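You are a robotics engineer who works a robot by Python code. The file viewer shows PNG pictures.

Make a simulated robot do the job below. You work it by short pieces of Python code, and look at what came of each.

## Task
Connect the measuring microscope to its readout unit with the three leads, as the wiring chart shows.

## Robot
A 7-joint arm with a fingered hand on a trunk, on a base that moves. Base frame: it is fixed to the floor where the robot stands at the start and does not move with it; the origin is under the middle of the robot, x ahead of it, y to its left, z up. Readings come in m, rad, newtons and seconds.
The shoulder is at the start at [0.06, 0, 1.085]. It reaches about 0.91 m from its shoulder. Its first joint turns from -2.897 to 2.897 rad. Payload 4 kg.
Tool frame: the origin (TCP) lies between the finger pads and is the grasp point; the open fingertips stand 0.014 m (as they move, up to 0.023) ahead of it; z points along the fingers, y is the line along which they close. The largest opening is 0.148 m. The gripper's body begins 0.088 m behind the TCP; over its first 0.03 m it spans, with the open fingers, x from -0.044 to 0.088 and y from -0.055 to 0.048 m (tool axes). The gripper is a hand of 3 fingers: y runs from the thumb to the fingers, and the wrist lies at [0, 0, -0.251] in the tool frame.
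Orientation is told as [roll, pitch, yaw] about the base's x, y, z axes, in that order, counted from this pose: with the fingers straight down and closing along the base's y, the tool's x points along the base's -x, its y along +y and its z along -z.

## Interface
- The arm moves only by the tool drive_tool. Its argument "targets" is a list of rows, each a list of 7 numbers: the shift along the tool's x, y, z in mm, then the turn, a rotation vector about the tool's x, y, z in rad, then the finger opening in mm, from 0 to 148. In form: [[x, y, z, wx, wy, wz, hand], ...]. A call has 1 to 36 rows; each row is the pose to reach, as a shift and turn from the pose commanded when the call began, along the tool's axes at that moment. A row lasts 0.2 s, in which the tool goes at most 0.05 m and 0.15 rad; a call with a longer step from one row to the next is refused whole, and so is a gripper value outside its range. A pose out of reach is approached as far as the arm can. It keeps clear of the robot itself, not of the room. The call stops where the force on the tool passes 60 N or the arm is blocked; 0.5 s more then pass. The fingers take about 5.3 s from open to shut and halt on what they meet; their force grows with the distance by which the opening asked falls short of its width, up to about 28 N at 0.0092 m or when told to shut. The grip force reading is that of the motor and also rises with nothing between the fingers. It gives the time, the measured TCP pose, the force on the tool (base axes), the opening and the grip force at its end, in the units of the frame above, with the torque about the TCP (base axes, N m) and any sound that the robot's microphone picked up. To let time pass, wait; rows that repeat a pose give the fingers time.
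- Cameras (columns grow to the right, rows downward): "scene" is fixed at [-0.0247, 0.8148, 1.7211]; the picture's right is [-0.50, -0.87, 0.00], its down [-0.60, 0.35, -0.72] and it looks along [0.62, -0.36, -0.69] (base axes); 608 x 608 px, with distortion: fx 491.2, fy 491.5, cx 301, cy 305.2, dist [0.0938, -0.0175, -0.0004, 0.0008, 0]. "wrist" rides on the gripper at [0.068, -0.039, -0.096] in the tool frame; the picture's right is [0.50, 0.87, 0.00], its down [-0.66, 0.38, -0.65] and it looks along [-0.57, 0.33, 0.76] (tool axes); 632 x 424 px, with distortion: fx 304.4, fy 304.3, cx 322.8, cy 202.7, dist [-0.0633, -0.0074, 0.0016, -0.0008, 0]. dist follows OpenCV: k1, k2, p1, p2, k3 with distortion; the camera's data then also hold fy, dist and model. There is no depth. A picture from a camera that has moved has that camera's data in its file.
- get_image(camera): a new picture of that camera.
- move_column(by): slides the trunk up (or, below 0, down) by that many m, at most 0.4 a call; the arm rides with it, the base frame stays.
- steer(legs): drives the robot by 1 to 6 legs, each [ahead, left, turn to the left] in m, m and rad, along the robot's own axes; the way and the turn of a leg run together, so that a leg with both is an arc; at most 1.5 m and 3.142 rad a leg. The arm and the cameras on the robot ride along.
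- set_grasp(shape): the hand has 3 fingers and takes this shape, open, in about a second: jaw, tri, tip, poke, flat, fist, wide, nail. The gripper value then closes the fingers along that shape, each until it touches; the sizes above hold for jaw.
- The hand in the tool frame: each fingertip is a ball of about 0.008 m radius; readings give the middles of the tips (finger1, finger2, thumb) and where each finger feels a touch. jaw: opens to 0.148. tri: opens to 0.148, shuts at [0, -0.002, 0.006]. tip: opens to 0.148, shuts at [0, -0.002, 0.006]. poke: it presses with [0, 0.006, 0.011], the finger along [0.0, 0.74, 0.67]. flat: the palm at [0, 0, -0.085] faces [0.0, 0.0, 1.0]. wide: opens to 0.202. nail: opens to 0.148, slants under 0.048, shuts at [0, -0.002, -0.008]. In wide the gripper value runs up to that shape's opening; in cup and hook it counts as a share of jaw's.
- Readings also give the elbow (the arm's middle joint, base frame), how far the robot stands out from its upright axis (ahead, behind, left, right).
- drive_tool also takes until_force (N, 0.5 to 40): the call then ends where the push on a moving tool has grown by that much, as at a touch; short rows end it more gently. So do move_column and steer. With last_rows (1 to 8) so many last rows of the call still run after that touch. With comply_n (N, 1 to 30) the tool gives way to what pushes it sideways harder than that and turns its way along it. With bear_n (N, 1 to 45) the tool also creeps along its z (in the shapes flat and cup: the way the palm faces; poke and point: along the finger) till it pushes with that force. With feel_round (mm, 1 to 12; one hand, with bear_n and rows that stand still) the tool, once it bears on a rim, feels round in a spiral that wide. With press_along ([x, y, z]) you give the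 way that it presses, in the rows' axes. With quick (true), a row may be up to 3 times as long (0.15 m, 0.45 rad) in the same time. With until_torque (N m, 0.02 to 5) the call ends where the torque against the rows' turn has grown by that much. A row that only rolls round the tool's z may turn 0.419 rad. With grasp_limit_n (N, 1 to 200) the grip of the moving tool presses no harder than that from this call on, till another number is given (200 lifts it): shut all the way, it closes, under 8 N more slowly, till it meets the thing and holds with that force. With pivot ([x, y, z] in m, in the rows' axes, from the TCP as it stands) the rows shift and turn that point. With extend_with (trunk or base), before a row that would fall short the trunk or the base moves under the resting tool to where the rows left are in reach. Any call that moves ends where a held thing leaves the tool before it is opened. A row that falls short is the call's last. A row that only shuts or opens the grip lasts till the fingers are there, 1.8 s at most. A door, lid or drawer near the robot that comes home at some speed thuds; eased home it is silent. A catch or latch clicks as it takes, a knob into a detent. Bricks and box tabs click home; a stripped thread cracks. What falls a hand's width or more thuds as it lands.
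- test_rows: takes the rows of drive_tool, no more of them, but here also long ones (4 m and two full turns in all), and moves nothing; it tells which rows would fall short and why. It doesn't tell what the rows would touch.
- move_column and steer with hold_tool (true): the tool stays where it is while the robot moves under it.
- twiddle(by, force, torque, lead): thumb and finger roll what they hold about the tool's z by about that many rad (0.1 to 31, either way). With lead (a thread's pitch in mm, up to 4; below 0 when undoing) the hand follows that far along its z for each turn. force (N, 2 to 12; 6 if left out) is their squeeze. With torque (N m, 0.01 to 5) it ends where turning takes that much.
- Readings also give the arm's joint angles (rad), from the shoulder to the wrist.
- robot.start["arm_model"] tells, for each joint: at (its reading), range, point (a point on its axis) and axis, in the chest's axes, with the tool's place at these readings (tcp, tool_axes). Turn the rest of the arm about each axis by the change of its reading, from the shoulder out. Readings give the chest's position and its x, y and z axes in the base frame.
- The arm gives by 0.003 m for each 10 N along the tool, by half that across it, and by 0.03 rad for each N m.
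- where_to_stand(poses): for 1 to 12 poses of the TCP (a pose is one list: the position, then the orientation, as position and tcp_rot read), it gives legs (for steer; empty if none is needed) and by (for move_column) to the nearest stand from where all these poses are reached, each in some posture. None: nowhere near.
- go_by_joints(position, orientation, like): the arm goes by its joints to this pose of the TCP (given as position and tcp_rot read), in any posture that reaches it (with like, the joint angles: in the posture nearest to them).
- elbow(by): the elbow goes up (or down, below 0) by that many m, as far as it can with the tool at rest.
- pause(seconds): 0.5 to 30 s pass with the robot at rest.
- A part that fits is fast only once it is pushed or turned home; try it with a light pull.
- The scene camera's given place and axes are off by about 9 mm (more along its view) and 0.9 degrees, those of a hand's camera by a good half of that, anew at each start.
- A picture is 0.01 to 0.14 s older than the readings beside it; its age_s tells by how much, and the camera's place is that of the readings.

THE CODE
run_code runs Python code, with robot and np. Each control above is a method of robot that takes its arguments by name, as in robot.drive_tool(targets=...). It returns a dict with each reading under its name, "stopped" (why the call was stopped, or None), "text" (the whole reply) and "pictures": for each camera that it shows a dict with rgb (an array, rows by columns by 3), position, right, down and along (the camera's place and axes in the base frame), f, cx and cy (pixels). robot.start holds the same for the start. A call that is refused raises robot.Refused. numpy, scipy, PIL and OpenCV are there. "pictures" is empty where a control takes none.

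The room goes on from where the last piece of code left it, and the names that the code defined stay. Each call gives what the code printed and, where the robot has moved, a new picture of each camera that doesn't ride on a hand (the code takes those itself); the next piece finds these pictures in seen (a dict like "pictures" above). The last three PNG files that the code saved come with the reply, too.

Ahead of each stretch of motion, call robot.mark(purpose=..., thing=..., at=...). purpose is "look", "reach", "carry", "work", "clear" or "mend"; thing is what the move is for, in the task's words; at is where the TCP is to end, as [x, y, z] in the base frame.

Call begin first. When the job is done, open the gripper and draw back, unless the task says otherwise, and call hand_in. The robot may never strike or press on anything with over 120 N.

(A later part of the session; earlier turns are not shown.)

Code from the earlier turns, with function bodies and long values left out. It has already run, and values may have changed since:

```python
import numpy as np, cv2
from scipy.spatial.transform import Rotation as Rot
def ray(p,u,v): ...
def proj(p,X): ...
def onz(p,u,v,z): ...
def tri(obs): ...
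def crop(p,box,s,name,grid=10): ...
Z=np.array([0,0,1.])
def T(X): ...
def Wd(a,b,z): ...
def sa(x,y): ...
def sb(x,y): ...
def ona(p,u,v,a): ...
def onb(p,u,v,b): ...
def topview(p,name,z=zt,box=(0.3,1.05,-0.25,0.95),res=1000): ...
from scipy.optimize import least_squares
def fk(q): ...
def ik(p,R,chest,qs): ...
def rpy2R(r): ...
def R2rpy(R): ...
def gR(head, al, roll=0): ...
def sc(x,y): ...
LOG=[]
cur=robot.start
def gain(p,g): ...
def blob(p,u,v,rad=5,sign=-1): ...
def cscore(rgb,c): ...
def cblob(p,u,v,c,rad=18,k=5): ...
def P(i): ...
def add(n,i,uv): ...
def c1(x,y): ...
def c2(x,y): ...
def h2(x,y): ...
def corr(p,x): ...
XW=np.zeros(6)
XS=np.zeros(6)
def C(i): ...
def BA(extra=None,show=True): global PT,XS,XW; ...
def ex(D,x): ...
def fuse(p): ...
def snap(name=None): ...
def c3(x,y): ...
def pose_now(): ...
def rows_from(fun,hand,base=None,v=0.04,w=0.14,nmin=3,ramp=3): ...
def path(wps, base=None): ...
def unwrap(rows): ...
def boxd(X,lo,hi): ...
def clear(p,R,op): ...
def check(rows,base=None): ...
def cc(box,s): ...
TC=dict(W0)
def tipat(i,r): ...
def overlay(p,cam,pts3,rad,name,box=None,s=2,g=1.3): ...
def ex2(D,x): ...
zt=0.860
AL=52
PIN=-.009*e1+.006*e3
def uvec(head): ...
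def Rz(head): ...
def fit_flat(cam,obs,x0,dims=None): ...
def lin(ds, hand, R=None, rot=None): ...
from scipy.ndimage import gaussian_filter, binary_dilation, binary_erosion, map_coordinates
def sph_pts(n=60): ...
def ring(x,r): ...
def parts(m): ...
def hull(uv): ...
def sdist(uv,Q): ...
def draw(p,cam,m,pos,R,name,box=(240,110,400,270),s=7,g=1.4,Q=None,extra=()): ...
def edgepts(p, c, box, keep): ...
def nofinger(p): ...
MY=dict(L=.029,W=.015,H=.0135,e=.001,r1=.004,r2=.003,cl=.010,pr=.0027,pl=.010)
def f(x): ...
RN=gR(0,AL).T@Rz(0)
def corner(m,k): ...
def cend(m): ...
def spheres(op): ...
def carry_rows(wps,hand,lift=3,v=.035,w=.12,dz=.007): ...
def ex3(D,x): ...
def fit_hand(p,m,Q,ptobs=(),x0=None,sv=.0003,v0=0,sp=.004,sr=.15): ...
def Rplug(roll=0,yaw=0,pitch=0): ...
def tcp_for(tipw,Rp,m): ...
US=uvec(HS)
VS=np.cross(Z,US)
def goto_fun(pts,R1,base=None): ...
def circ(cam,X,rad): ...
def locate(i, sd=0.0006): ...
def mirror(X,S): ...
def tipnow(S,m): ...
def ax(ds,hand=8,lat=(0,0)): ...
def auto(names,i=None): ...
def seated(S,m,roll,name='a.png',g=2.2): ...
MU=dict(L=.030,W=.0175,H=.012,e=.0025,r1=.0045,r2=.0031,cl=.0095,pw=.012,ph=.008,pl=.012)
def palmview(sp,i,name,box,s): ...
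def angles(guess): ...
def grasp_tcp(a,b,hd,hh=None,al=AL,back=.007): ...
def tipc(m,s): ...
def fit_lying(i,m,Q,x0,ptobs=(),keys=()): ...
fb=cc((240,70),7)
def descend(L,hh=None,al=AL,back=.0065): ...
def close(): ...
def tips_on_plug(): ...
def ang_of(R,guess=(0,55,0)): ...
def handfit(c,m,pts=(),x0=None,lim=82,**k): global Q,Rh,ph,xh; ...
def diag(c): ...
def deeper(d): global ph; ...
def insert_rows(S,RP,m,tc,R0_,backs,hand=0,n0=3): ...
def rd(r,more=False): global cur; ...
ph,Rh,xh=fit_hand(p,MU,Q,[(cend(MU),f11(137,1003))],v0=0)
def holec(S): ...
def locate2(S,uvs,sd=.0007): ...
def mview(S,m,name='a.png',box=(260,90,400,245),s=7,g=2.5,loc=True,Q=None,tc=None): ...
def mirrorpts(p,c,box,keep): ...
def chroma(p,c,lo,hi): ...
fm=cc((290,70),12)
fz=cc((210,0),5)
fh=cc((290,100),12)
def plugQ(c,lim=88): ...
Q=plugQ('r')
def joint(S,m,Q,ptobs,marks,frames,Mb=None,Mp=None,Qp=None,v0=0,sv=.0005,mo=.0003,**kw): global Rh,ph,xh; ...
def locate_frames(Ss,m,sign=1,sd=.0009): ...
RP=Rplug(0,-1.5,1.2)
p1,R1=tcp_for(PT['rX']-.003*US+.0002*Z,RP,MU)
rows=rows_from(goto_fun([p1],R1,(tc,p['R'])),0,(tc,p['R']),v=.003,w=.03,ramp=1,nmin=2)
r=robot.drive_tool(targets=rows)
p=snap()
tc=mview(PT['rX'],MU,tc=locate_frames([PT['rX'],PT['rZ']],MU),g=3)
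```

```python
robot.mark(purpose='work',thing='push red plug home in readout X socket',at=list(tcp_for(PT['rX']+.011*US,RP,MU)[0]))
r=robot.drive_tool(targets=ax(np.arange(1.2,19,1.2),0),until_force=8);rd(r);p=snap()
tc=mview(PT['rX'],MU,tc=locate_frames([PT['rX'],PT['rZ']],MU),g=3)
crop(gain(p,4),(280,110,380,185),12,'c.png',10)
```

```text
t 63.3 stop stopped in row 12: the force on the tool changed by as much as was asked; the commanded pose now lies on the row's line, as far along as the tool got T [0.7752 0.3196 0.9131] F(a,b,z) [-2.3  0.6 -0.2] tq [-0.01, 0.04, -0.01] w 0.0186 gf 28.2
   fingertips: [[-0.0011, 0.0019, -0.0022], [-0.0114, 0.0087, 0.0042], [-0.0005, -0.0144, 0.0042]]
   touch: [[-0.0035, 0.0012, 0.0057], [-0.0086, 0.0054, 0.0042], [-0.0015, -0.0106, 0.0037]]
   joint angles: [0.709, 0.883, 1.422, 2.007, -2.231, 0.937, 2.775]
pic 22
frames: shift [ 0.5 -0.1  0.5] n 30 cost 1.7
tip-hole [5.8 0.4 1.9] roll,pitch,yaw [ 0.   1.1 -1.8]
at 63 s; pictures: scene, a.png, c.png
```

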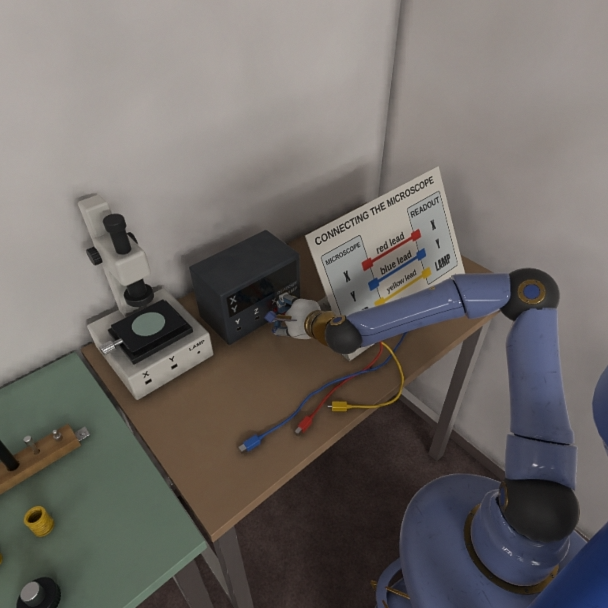

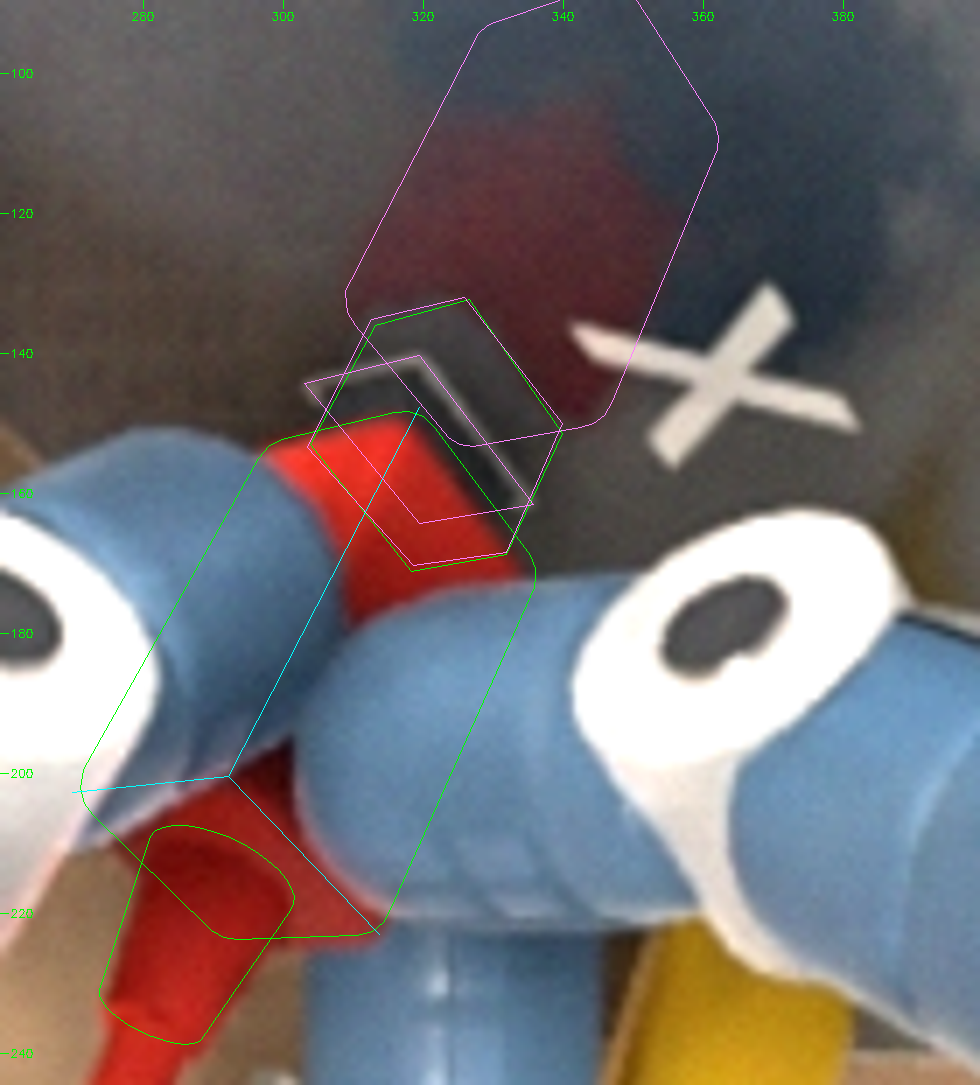

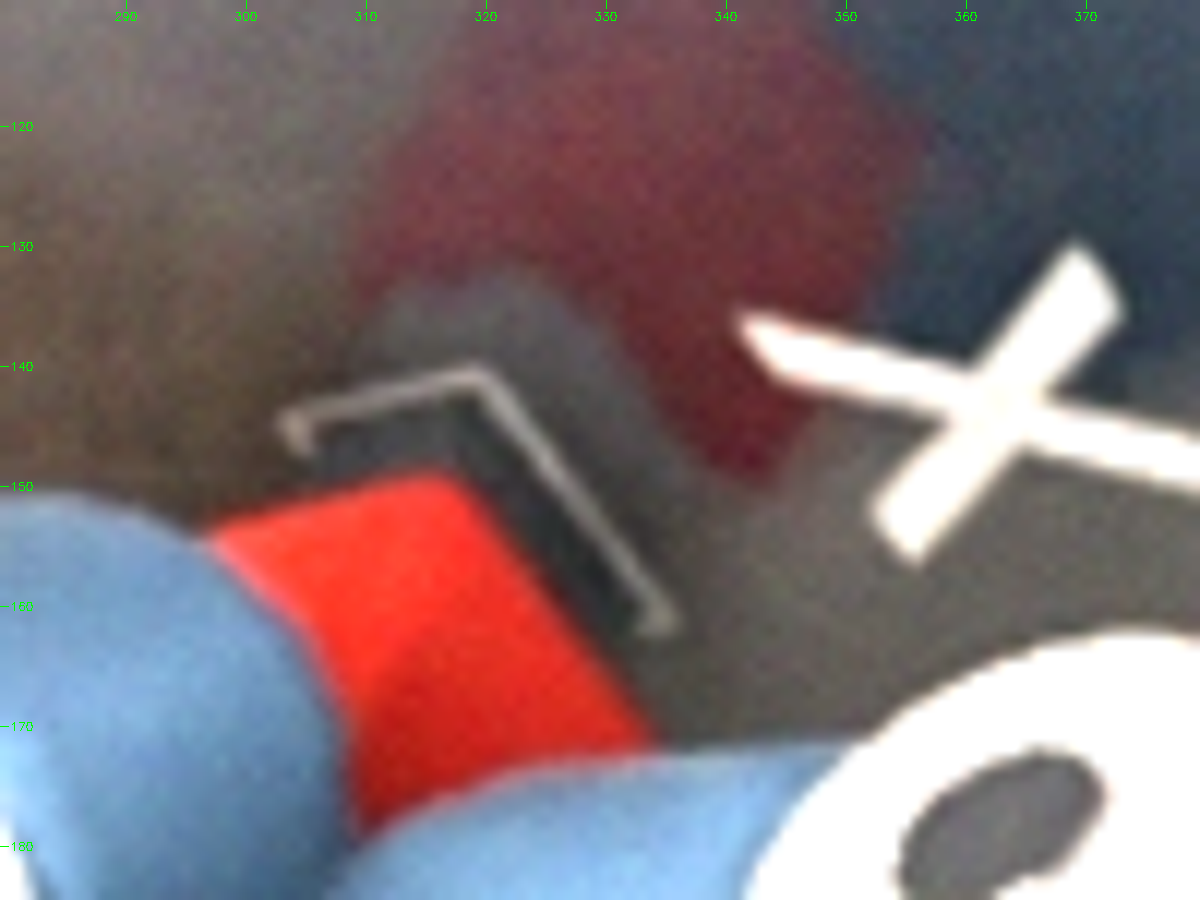

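```python
def pushrows(n,step=1.2,z0=-1.2,zk=-.22,zmax=-3.3,y0=0,hand=0):
    R=pose_now()[1]
    return [[float(x) for x in[*(R.T@(d*US+y0*VS+max(z0+zk*d,zmax)*Z)),0,0,0,hand]] for d in step*np.arange(1,n+1)]
r=robot.drive_tool(targets=pushrows(11),until_force=14);rd(r);p=snap()
tc=mview(PT['rX'],MU,tc=locate_frames([PT['rX'],PT['rZ']],MU),g=3);tips_on_plug()
```

```text
t 66.2 stop stopped in row 11: the force on the tool changed by as much as was asked; the commanded pose now lies on the row's line, as far along as the tool got T [0.7824 0.32   0.9101] F(a,b,z) [-5.8  0.1  2. ] tq [0.01, 0.01, 0.0] w 0.0195 gf 27.5
   fingertips: [[0.0007, 0.001, -0.0024], [-0.0117, 0.0108, 0.0035], [-0.0006, -0.0132, 0.0041]]
   touch: [[-0.0041, 0.0008, 0.0061], [-0.0086, 0.005, 0.0031], [-0.0019, -0.0093, 0.0032]]
   joint angles: [0.691, 0.895, 1.408, 1.984, -2.239, 0.932, 2.772]
   heard: snap
pic 23
frames: shift [-0.4 -0.2  1.2] n 28 cost 1.4
tip-hole [11.7 -0.   0.4] roll,pitch,yaw [-0.1  1.  -1.8]
tips on plug [[-10.3, 0.5, 14.5], [-8.2, -14.2, 6.6], [-7.4, 12.1, 4.4]]
at 66 s; pictures: scene, a.png
```

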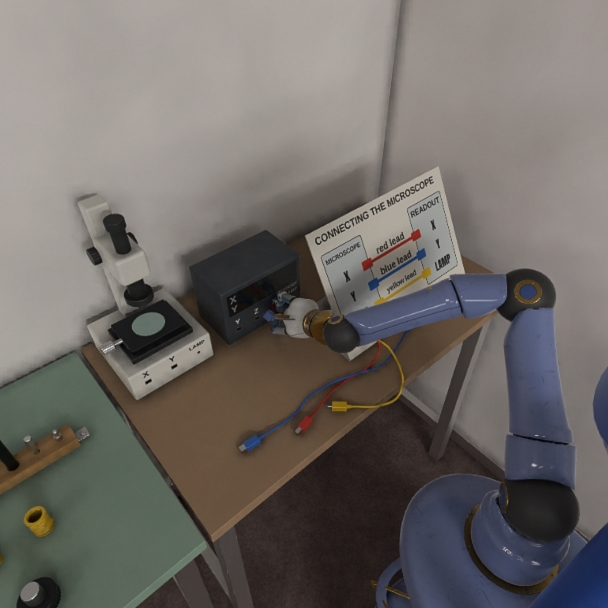

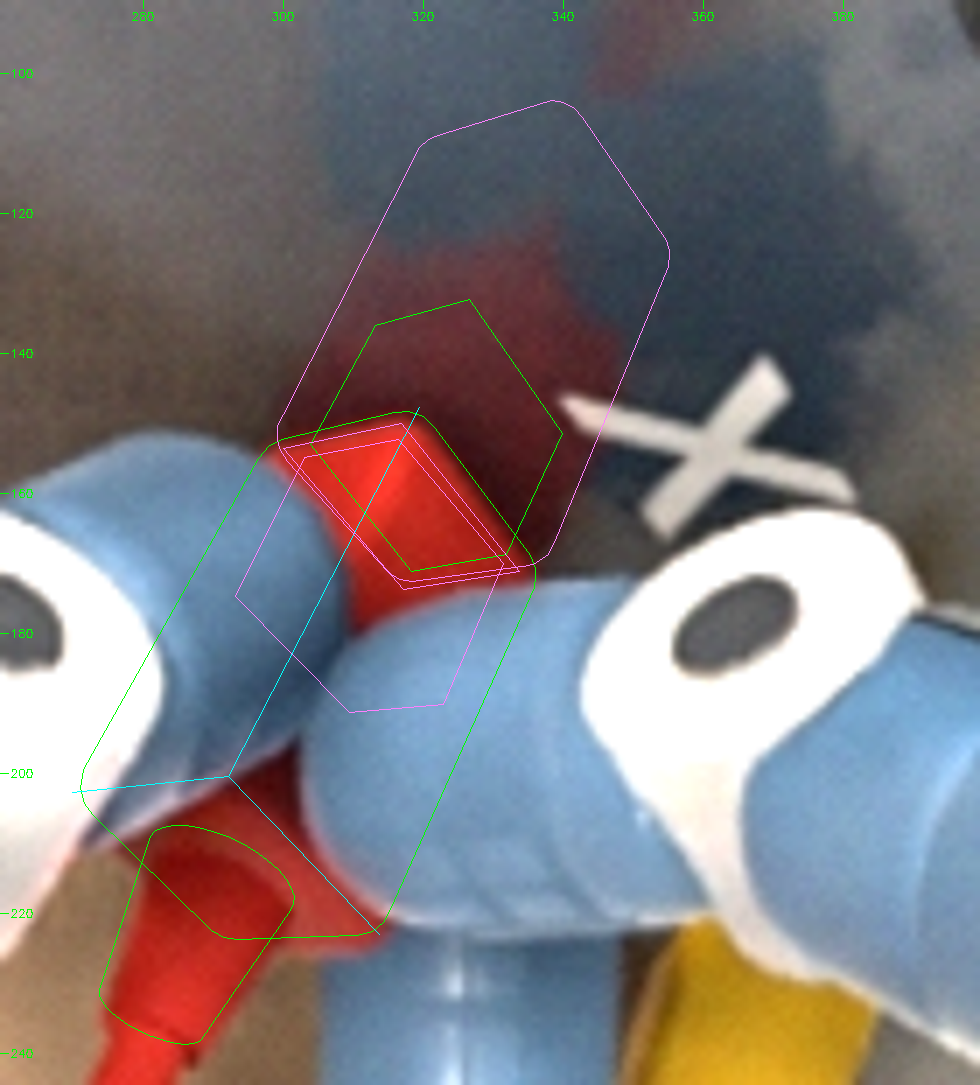

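```python
robot.mark(purpose='work',thing='light pull on red plug in readout X socket',at=list(tc-.002*US))
r=robot.drive_tool(targets=ax([-2,-4,-5.2,-5.2,-5.2],0,(0,1.2)));rd(r);p=snap()
tc=mview(PT['rX'],MU,tc=locate_frames([PT['rX'],PT['rZ']],MU),g=3)
```

```text
t 67.3 stop None T [0.782  0.3197 0.9095] F(a,b,z) [4.6 0.8 1.9] tq [-0.01, -0.07, 0.02] w 0.0185 gf 27.8
   mean force: [4.54, 0.99, 0.97]
   fingertips: [[0.0007, 0.001, -0.0024], [-0.0117, 0.0108, 0.0035], [-0.0005, -0.0132, 0.004]]
   touch: [[-0.0042, 0.0026, 0.0065], [-0.0087, 0.0049, 0.0034], [-0.002, -0.008, 0.0046]]
   joint angles: [0.695, 0.894, 1.41, 1.993, -2.243, 0.937, 2.777]
pic 24
frames: shift [-0.4  0.2  1. ] n 28 cost 1.4
tip-hole [10.8 -0.3 -0.2] roll,pitch,yaw [-0.1  0.9 -1.9]
at 67 s; pictures: scene, a.png
```

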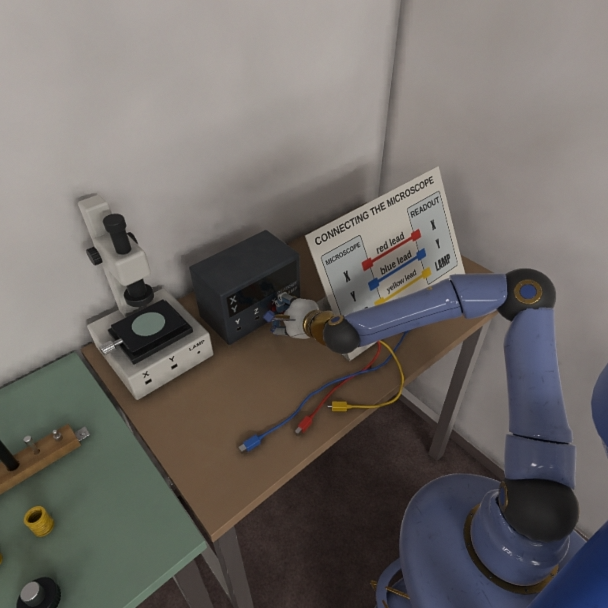

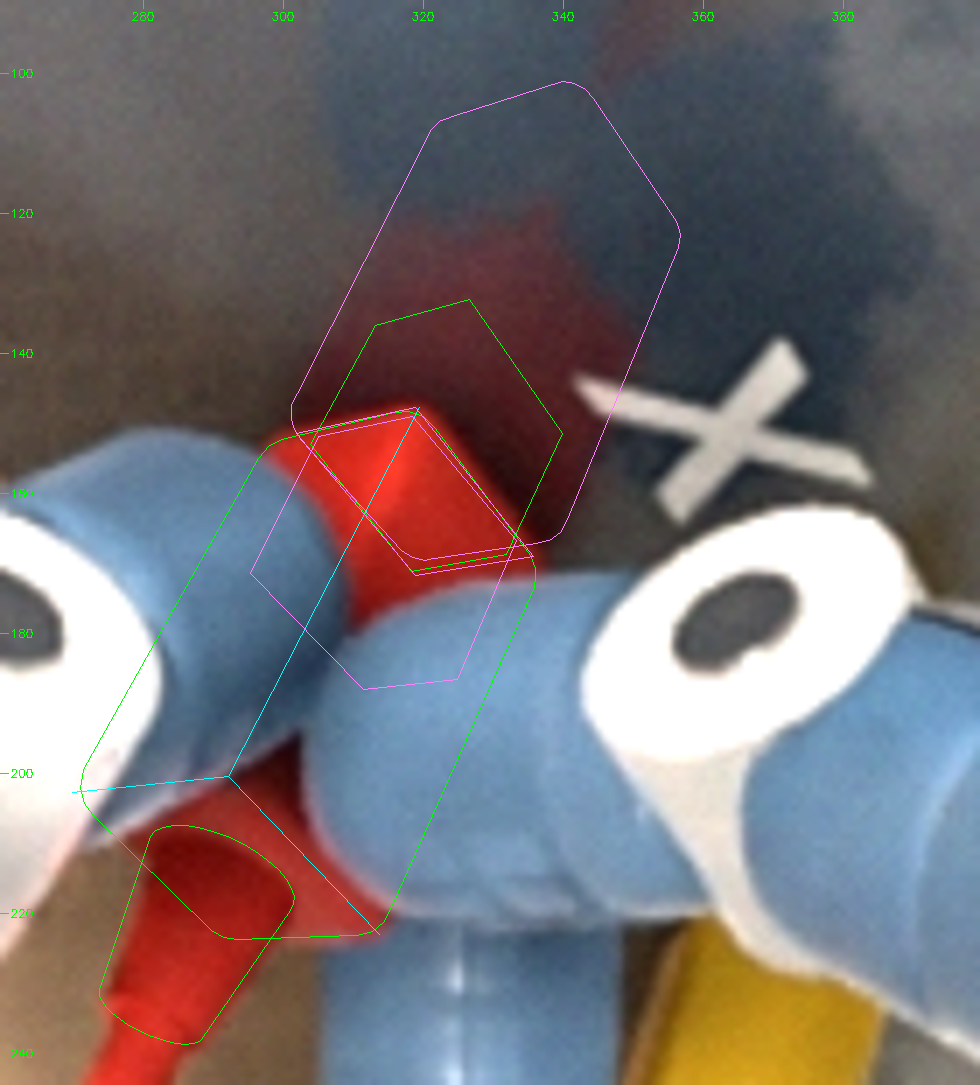

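```python
def scene_top(name='a.png',box=(0.40,0.85,-0.05,0.70),res=1700,z=None):
    sp=corr(robot.get_image(camera='scene')['pictures']['scene'],XS);topview(gain(sp,1.4),name,z=zt+.007 if z is None else z,box=box,res=res);return sp
sp=scene_top()
scene_top('b.png',box=(.46,.62,.32,.60),res=4500);
```

```text
at 67 s; pictures: a.png, b.png
```

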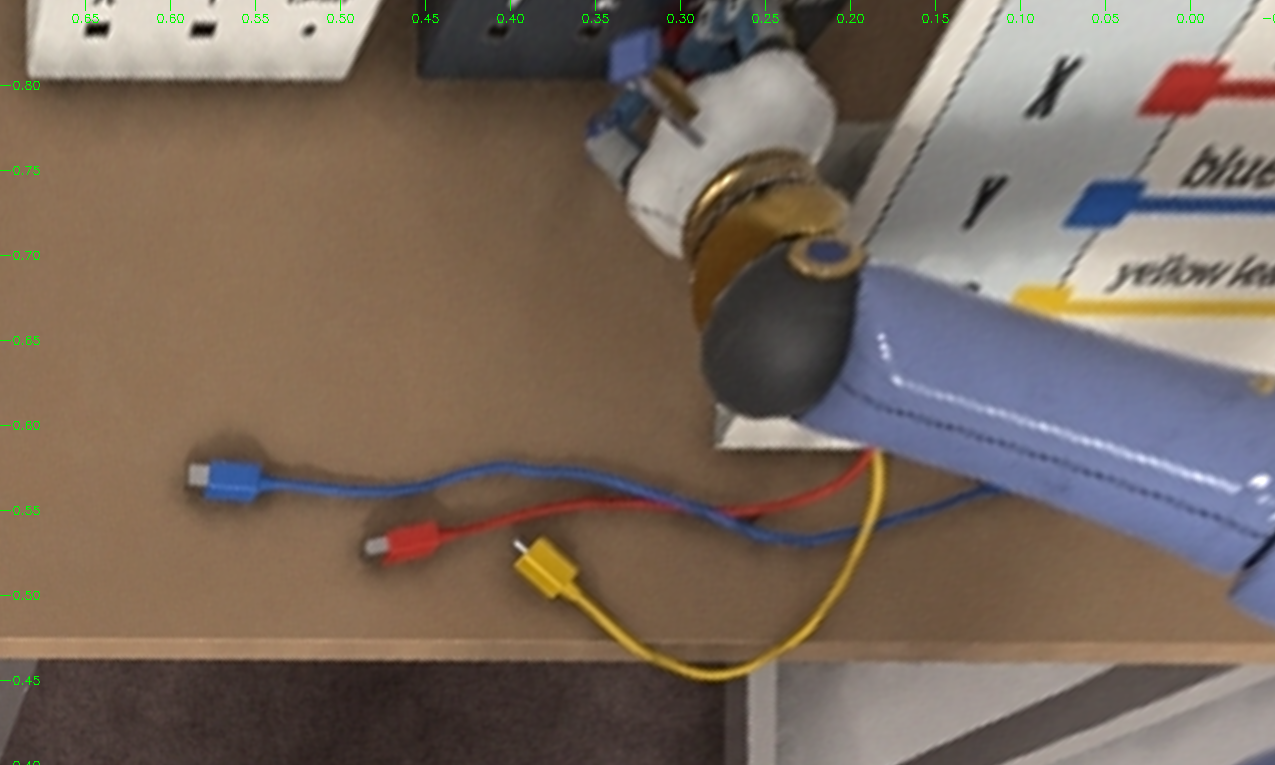

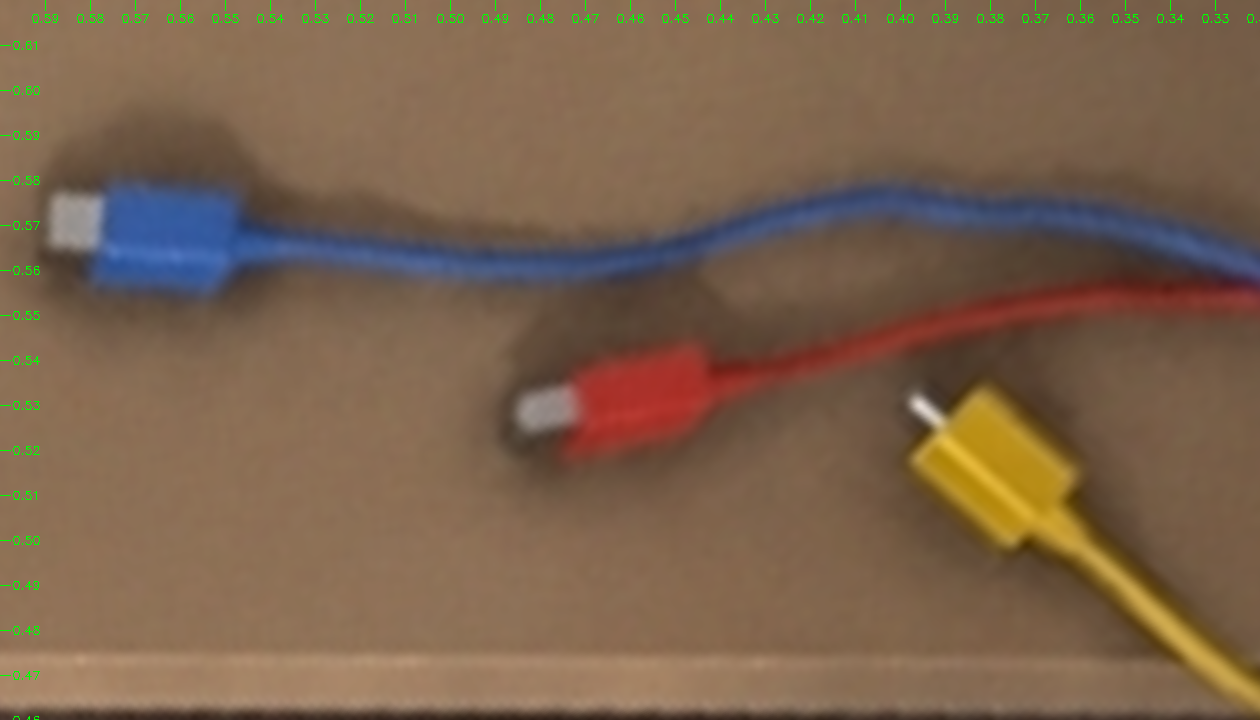

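```python
def release():
    R=pose_now()[1]
    rows=[[float(x) for x in[*(R.T@(u*US+v*VS+z*Z)),0,0,0,h]] for u,v,z,h in[(.5,0,0,14),(.5,0,0,20),(-1,0,0,26),(-5,0,3,28),(-11,1,10,31),(-18,4,20,31)]]
    return rows
def chain(rows,wps,hand,**k):
    p0,R0_=pose_now();off=np.array(rows[-1][:3]);pl=p0+R0_@off/1000
    r2=rows_from(path(wps,(pl,R0_)),hand,(pl,R0_),**k)
    return unwrap(rows+[[*(float(x) for x in np.array(r[:3])+off),*r[3:]] for r in r2])
robot.mark(purpose='clear',thing='red plug in readout X socket',at=list(tc-.018*US+.02*Z))
r=robot.drive_tool(targets=[[0,0,0,0,0,0,23]]);rd(r)
r=robot.drive_tool(targets=release()[2:]);rd(r);p=snap();seated(PT['rX'],MU,0,'c.png')
L=(.516,.379,46);tg,Rg=grasp_tcp(*L);hv=tg-.045*Rg[:,2]
an=angles([0,60,0]);print(an,T(hv))
rows=unwrap(rows_from(path([[0,0,0,*an],[.72,.36,.965,0,60,0],[.58,.37,.975,25,55,0],[.50,.352,.935,44,52,0],[*T(hv),46,AL,0]]),33,v=.035,w=.12))
print(len(rows));c=check(rows);t=robot.test_rows(targets=rows)['text'];print(t)
if c>.004 and t.startswith('every'):
    robot.mark(purpose='reach',thing='yellow lead, free plug',at=list(tg))
    r=robot.drive_tool(targets=rows);rd(r);p=snap()
    crop(gain(p,1.3),(0,0,632,424),2,'a.png',50)
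    crop(gain(p,1.5),(240,70,400,230),7,'b.png',10)
```

```text
t 68.8 stop None T [0.7819 0.3198 0.91  ] F(a,b,z) [0.2 0.2 0.8] tq [0.01, -0.04, -0.02] w 0.0233 gf 0.0
   mean force: [0.27, 0.1, -0.03]
   fingertips: [[0.0032, 0.0019, -0.0025], [-0.0129, 0.0113, 0.0041], [-0.0004, -0.0159, 0.0044]]
   touch: [-, [-0.01, 0.0054, 0.0042], [-0.0039, -0.0097, 0.0038]]
   joint angles: [0.695, 0.894, 1.41, 1.991, -2.241, 0.937, 2.775]
t 70.1 stop None T [0.7628 0.3233 0.9291] F(a,b,z) [-1.2 -0.5 -0.3] tq [-0.02, -0.03, -0.04] w 0.0311 gf 0.1
   fingertips: [[0.0187, 0.0113, 0.0053], [-0.02, 0.0118, 0.006], [-0.0001, -0.0231, 0.005]]
   joint angles: [0.745, 0.836, 1.475, 2.039, -2.18, 0.942, 2.773]
pic 25
[np.float64(-5.143899904036372), np.float64(63.680106092098185), np.float64(-0.45686659497016163)] [0.4871 0.349  0.908 ]
12
clearance {'table': (0.0266, 13, 11), 'chart': (0.0148, 62, 0), 'readout': (0.0223, 6, 0), 'micro': (0.125, 18, 1)}
every row is in reach
fingertips at the last pose, as now bent (base frame): [[0.424, 0.446, 0.923], [0.43, 0.418, 0.896], [0.396, 0.44, 0.896]]
t 73.2 stop None T [0.4842 0.3488 0.9097] F(a,b,z) [ 0.3 -0.9  0.5] tq [0.0, -0.03, 0.02] w 0.0339 gf 0.1
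   fingertips: [[0.0213, 0.0128, 0.0061], [-0.021, 0.013, 0.0069], [0.0002, -0.0243, 0.0062]]
   joint angles: [1.475, 1.433, 2.171, 2.56, -1.185, 0.878, 1.304]
pic 26
at 73 s; pictures: scene, c.png, a.png, b.png
```

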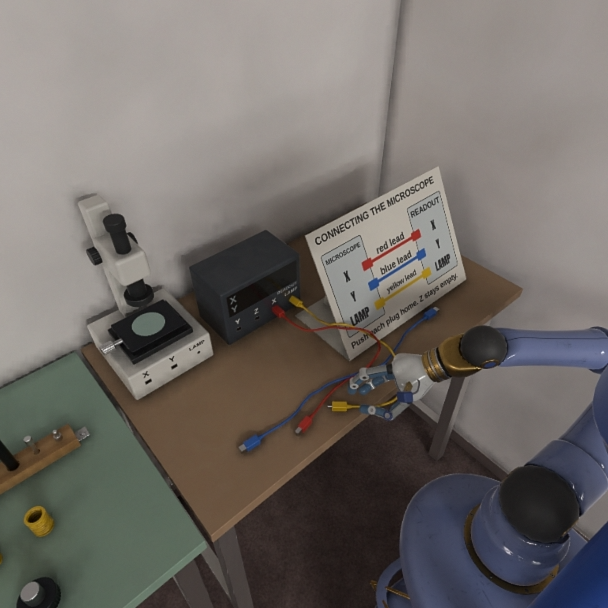

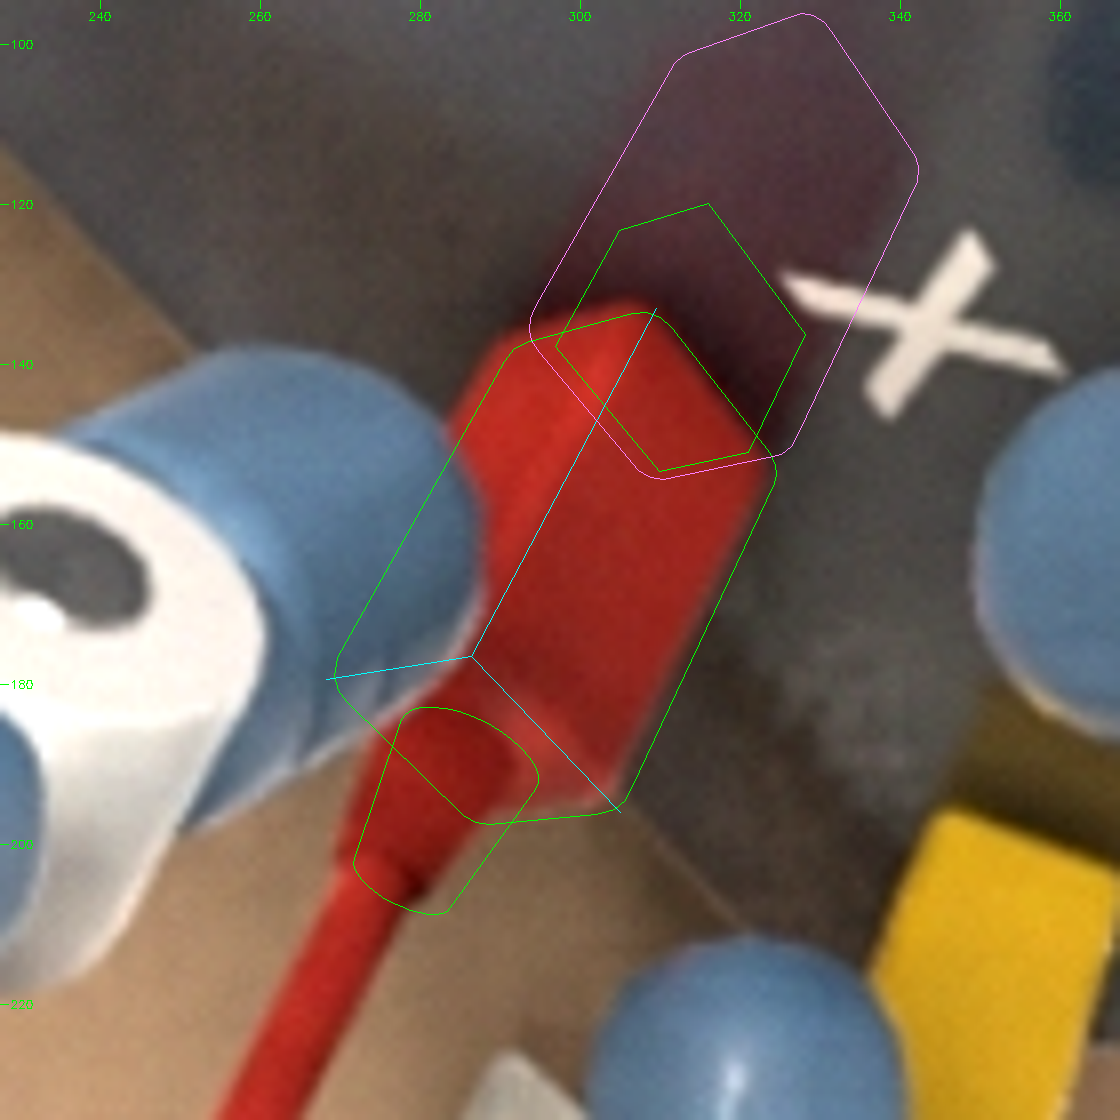

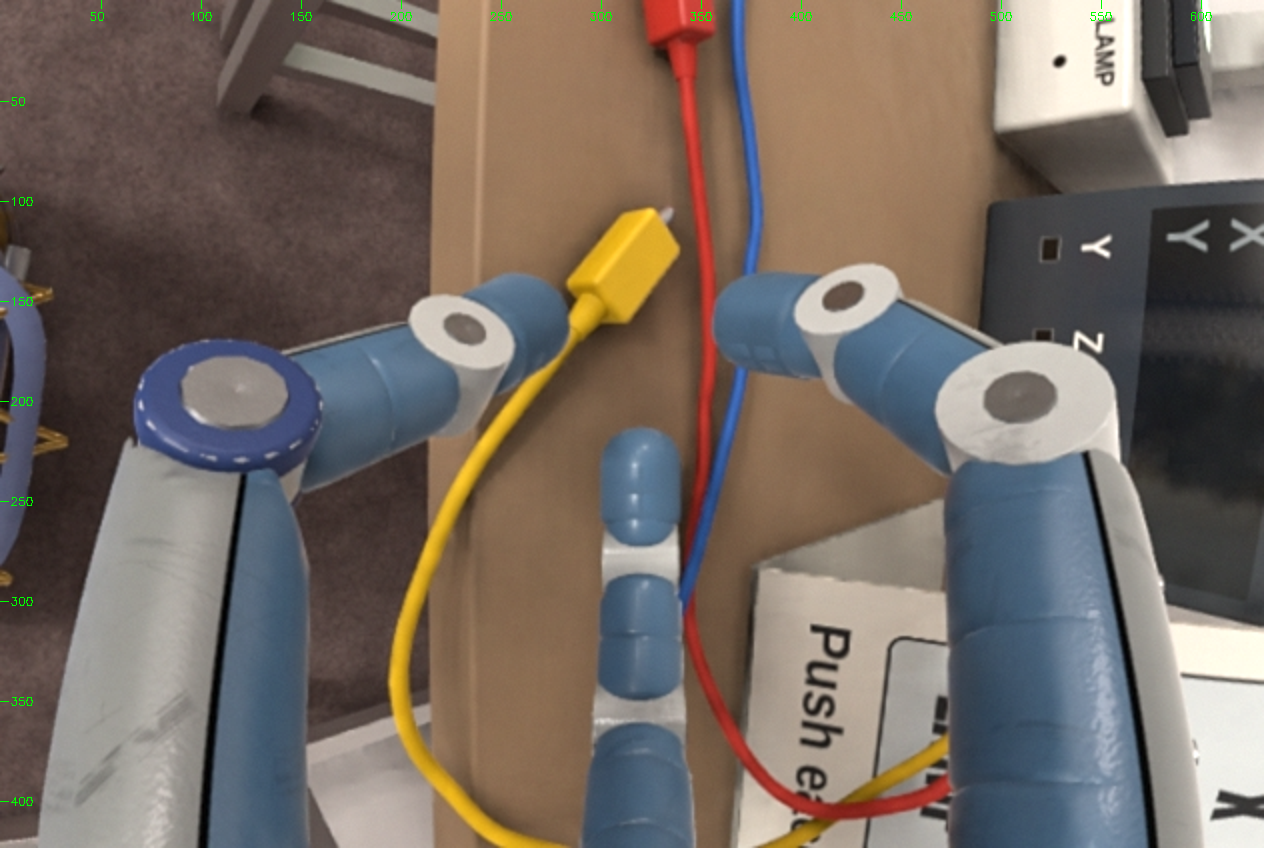

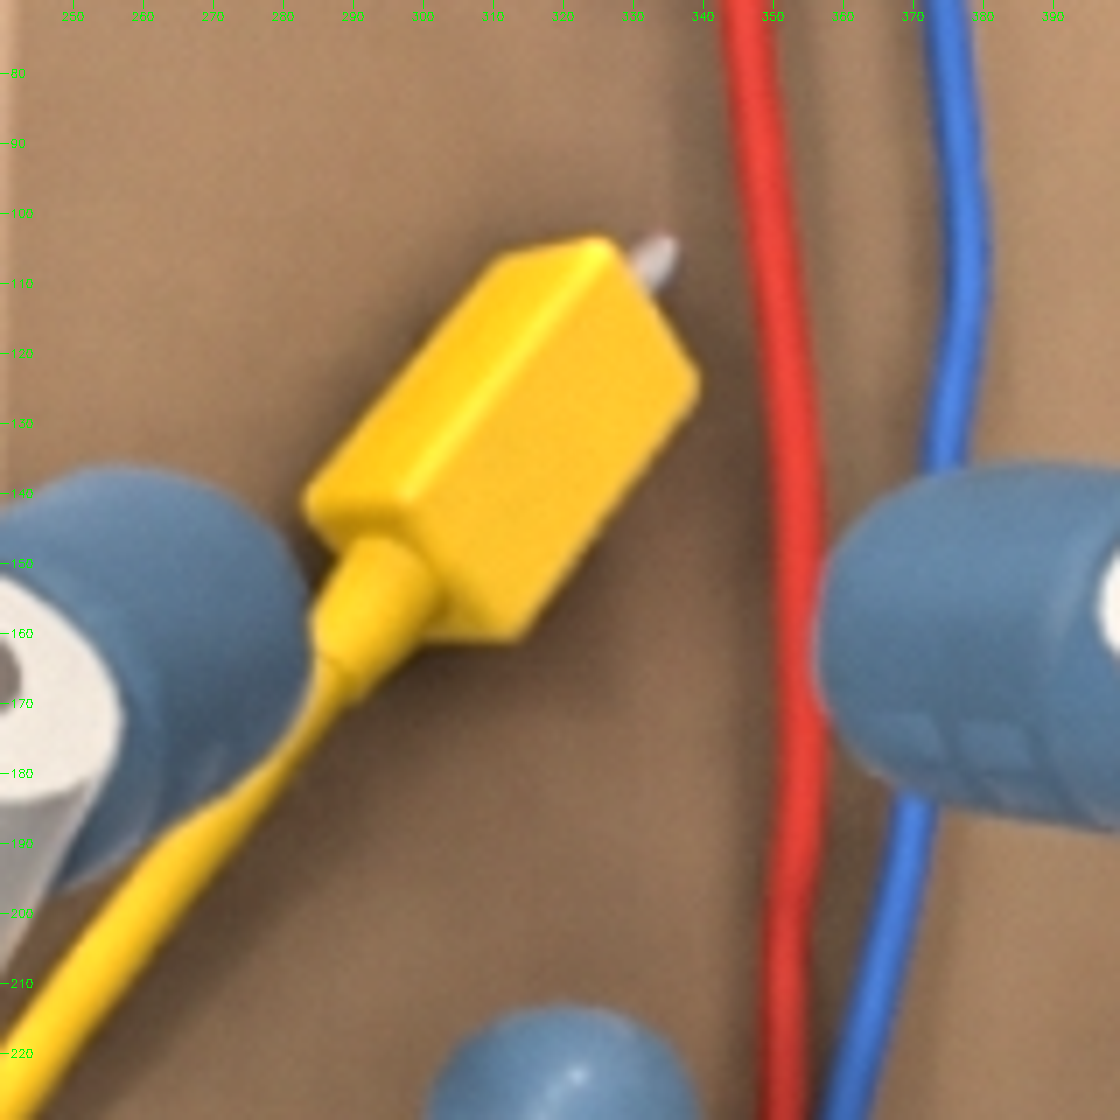

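```python
MY.update(L=.0298,W=.016,H=.014,e=.0023,r1=.0045)
def fit_free(views,m,x0):
    # views: (cam,Q,ptobs); x0: a,b,z,head,pitch,roll
    b,c,pin=parts(m)
    def pose(x): return Wd(*x[:3]),Rz(x[3]*1000)@Rot.from_euler('YX',x[4:6]*1000,degrees=True).as_matrix()
    def f(x):
        pos,R=pose(x);res=[[x[6]*1000/.4]]
        for cam,Q,ptobs in views:
            res.append((np.minimum(sdist(proj(cam,b@R.T+pos),Q),sdist(proj(cam,c@R.T+pos),Q))-x[6]*1000)/.6)
            for X,uv in ptobs: res.append((proj(cam,pos+R@np.array(X))[0]-uv)/.5)
        return np.concatenate(res)
    s=least_squares(f,[*x0[:3],*(np.array(x0[3:])/1000),0],x_scale=.001,loss='soft_l1');pos,R=pose(s.x)
    print('free',s.x[:3],'head,pitch,roll',(s.x[3:6]*1000).round(1),'bias',round(s.x[6]*1000,1),'low',round(((b@R.T+pos)[:,2].min()-zt)*1000,1),'cost',round(s.cost,1),len(s.fun));return pos,R,s.x
i=26;kk=nofinger(p);Q=edgepts(p,'y',(270,95,350,175),lambda u,v:kk(u,v) and v<166 and not(u<287 and v>150))
pos,R,x=fit_free([(C(i),Q,[(corner(MY,'RLt'),fb(400,497))])],MY,[.516,.379,.867,46,0,0])
L,_=fit_lying(i,MY,Q,(.516,.379,46),[(lambda m:corner(m,'RLt'),fb(400,497))])
draw(p,C(i),MY,Wd(L[0],L[1],zt+.007),Rz(L[2]),'a.png',box=(240,70,400,230),Q=Q)
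print(proj(C(i),PT['mL']),blob(p,*h2(1060,62),6),proj(C(i),PT['rY']),blob(p,*h2(1050,249),9))
print(T(np.array(cur['elbow'])))
```

```text
free [0.5153 0.3791 0.8665] head,pitch,roll [48.7 -0.3 -1.1] bias 0.1 low -0.6 cost 3.5 104
lying [0.5149 0.3791] 48.5 {} bias -0.02 cost 5.9 104
[[529.9818  30.9205]] (np.float64(529.3090603514133), np.float64(30.29827349121467)) [[525.5985 124.7216]] (np.float64(524.5470657739266), np.float64(124.34935013784953))
[ 0.1569 -0.0443  0.9853]
at 73 s; pictures: a.png
```

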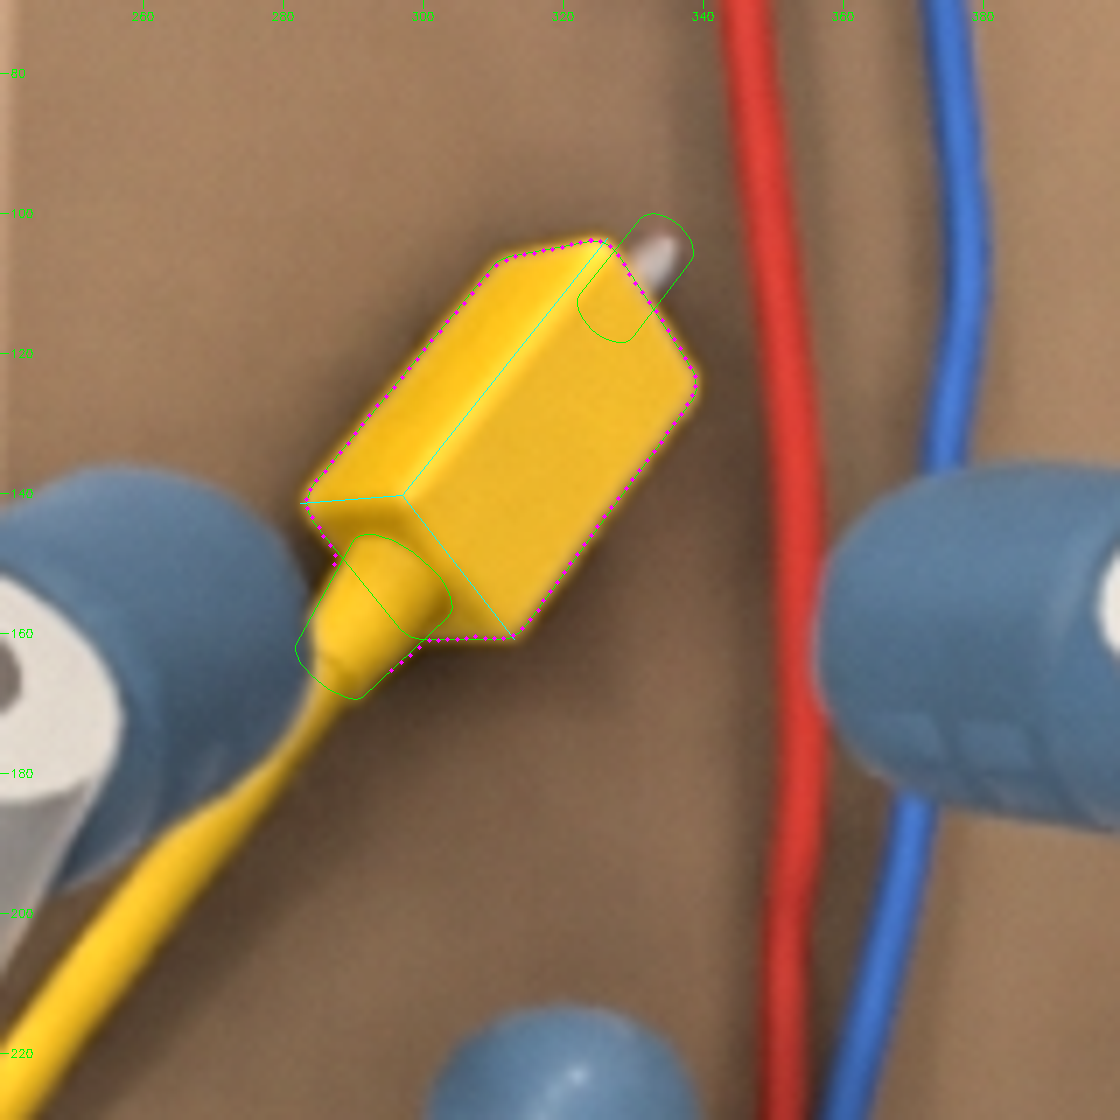

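```python
import re,ast
def cmd_off():
    t=robot.test_rows(targets=[[0,0,0,0,0,0,float(cur['grip_width']*1000)]])['text'];F=np.array(ast.literal_eval(t.split('(base frame): ')[1].split('\n')[0]))
    p0,R0_=pose_now();d=F.mean(0)-(p0+R0_@np.mean(cur['fingertips'],0));print('commanded minus measured',T(d)*1000);return d
cmd_off();print(T(p['tcp']),angles([46,52,0]))
tg,Rg=grasp_tcp(*L);rows=rows_from(goto_fun([tg+[0,0,.012]-.008*uvec(L[2]),tg],Rg),31,v=.012,w=.05);print(robot.test_rows(targets=rows)['text'])
add('mL',26,blob(p,*h2(1060,62),6));add('rY',26,blob(p,*h2(1050,249),9))
```

```text
commanded minus measured [ 0.7175  0.3455 -1.0451]
[0.4837 0.3484 0.91  ] [np.float64(46.434524980276876), np.float64(51.801305437139064), np.float64(-0.2893699053330901)]
every row is in reach
fingertips at the last pose, as now bent (base frame): [[0.446, 0.478, 0.895], [0.453, 0.448, 0.866], [0.417, 0.47, 0.866]]
at 73 s; pictures: scene
```

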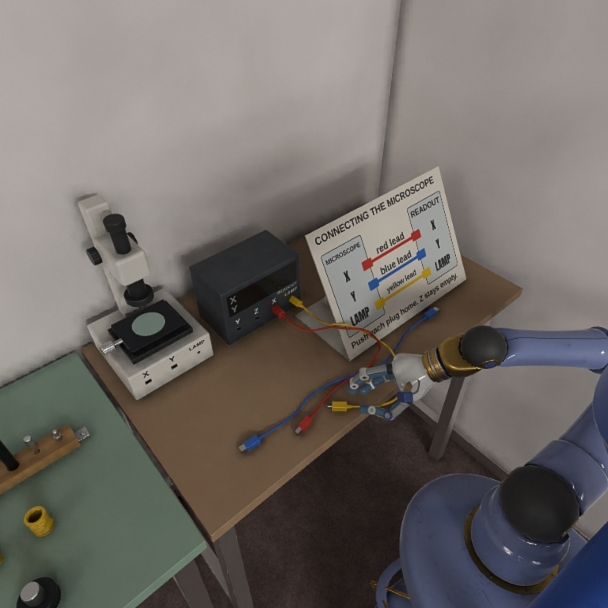

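```python
p=descend(L);i=len(LOG)-1
def lyingcheck(c,m,L):
    global Q
    i=len(LOG)-1;p=LOG[i];kk=nofinger(p);Q=edgepts(p,c,(250,130,365,245),lambda u,v:kk(u,v) and v-.5*u<82 and u<352 and v>136)
    L2,_=fit_lying(i,m,Q,L);d=Rz(L2[2]).T@(Wd(L2[0],L2[1],zt+m['H']/2)-(p['tcp']+p['R']@PIN))*1000;print('plug centre from pinch',d)
    draw(p,C(i),m,Wd(L2[0],L2[1],zt+m['H']/2),Rz(L2[2]),'a.png',Q=Q);return d
d=lyingcheck('y',MY,L)
def close():
    r=robot.drive_tool(targets=[[0,0,0,0,0,0,0]]*2);rd(r);return snap()
if cur['stopped'] and 5<d[0]<8.6 and abs(d[1])<1.5 and d[2]>-4.5:
    p=close();Q=plugQ('y');ph,Rh,xh=fit_hand(p,MY,Q);tips_on_plug();draw(p,corr(TC,XW),MY,ph,Rh,'b.png',Q=Q)
```

```text
clearance {'table': (0.0023, 13, 9), 'chart': (0.075, 9, 9), 'readout': (0.2705, 12, 9), 'micro': (0.2914, 5, 9)}
t 76.4 stop stopped in row 14: the force on the tool changed by as much as was asked; the commanded pose now lies on the row's line, as far along as the tool got T [0.5137 0.3766 0.8817] F(a,b,z) [ 0.4 -0.2  1.8] tq [0.03, 0.01, -0.01] w 0.0251 gf 0.1
   fingertips: [[0.0178, 0.0101, 0.0055], [-0.0184, 0.0109, 0.0066], [-0.0001, -0.0203, 0.0058]]
   touch: [-, -, [-0.0054, -0.0221, 0.0153]]
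   joint angles: [1.354, 1.388, 2.009, 2.548, -1.375, 0.773, 1.391]
pic 27
aim [0.5112 0.3748 0.8803] is [0.5138 0.376  0.8811] [ 0.0916 -0.1821 -0.5507]
lying [0.5168 0.3797] 50.5 {} bias -0.36 cost 185.1 104
plug centre from pinch [ 5.4889  0.0152 -3.2911]
t 78.2 stop None T [0.5115 0.3757 0.8823] F(a,b,z) [0.3 1.8 5.1] tq [0.12, -0.04, -0.03] w 0.0109 gf 28.1
   mean force: [0.07, 0.52, 1.79]
   fingertips: [[0.0021, 0.0018, 0.0038], [-0.0121, 0.0101, 0.0055], [0.0003, -0.0131, 0.0049]]
   touch: [[-0.0008, 0.0008, 0.0111], [-0.0086, 0.0056, 0.0048], [-0.0019, -0.0093, 0.0048]]
   joint angles: [1.354, 1.388, 2.011, 2.55, -1.377, 0.77, 1.393]
pic 28
shift mm [-3.2 -0.1 -0.5] roll,pitch(down+),yaw deg [ 0.7 13.4  0.2] sd [0.2 0.3 0.5] [2.3 1.7 1.2] bias -0.06 cost 3.2 46 tip [27.5  0.1 -6.2]
tips on plug [[-0.9, -0.3, 11.2], [-2.8, -14.7, 3.3], [-3.6, 11.6, 2.4]]
at 78 s; pictures: scene, a.png, b.png
```

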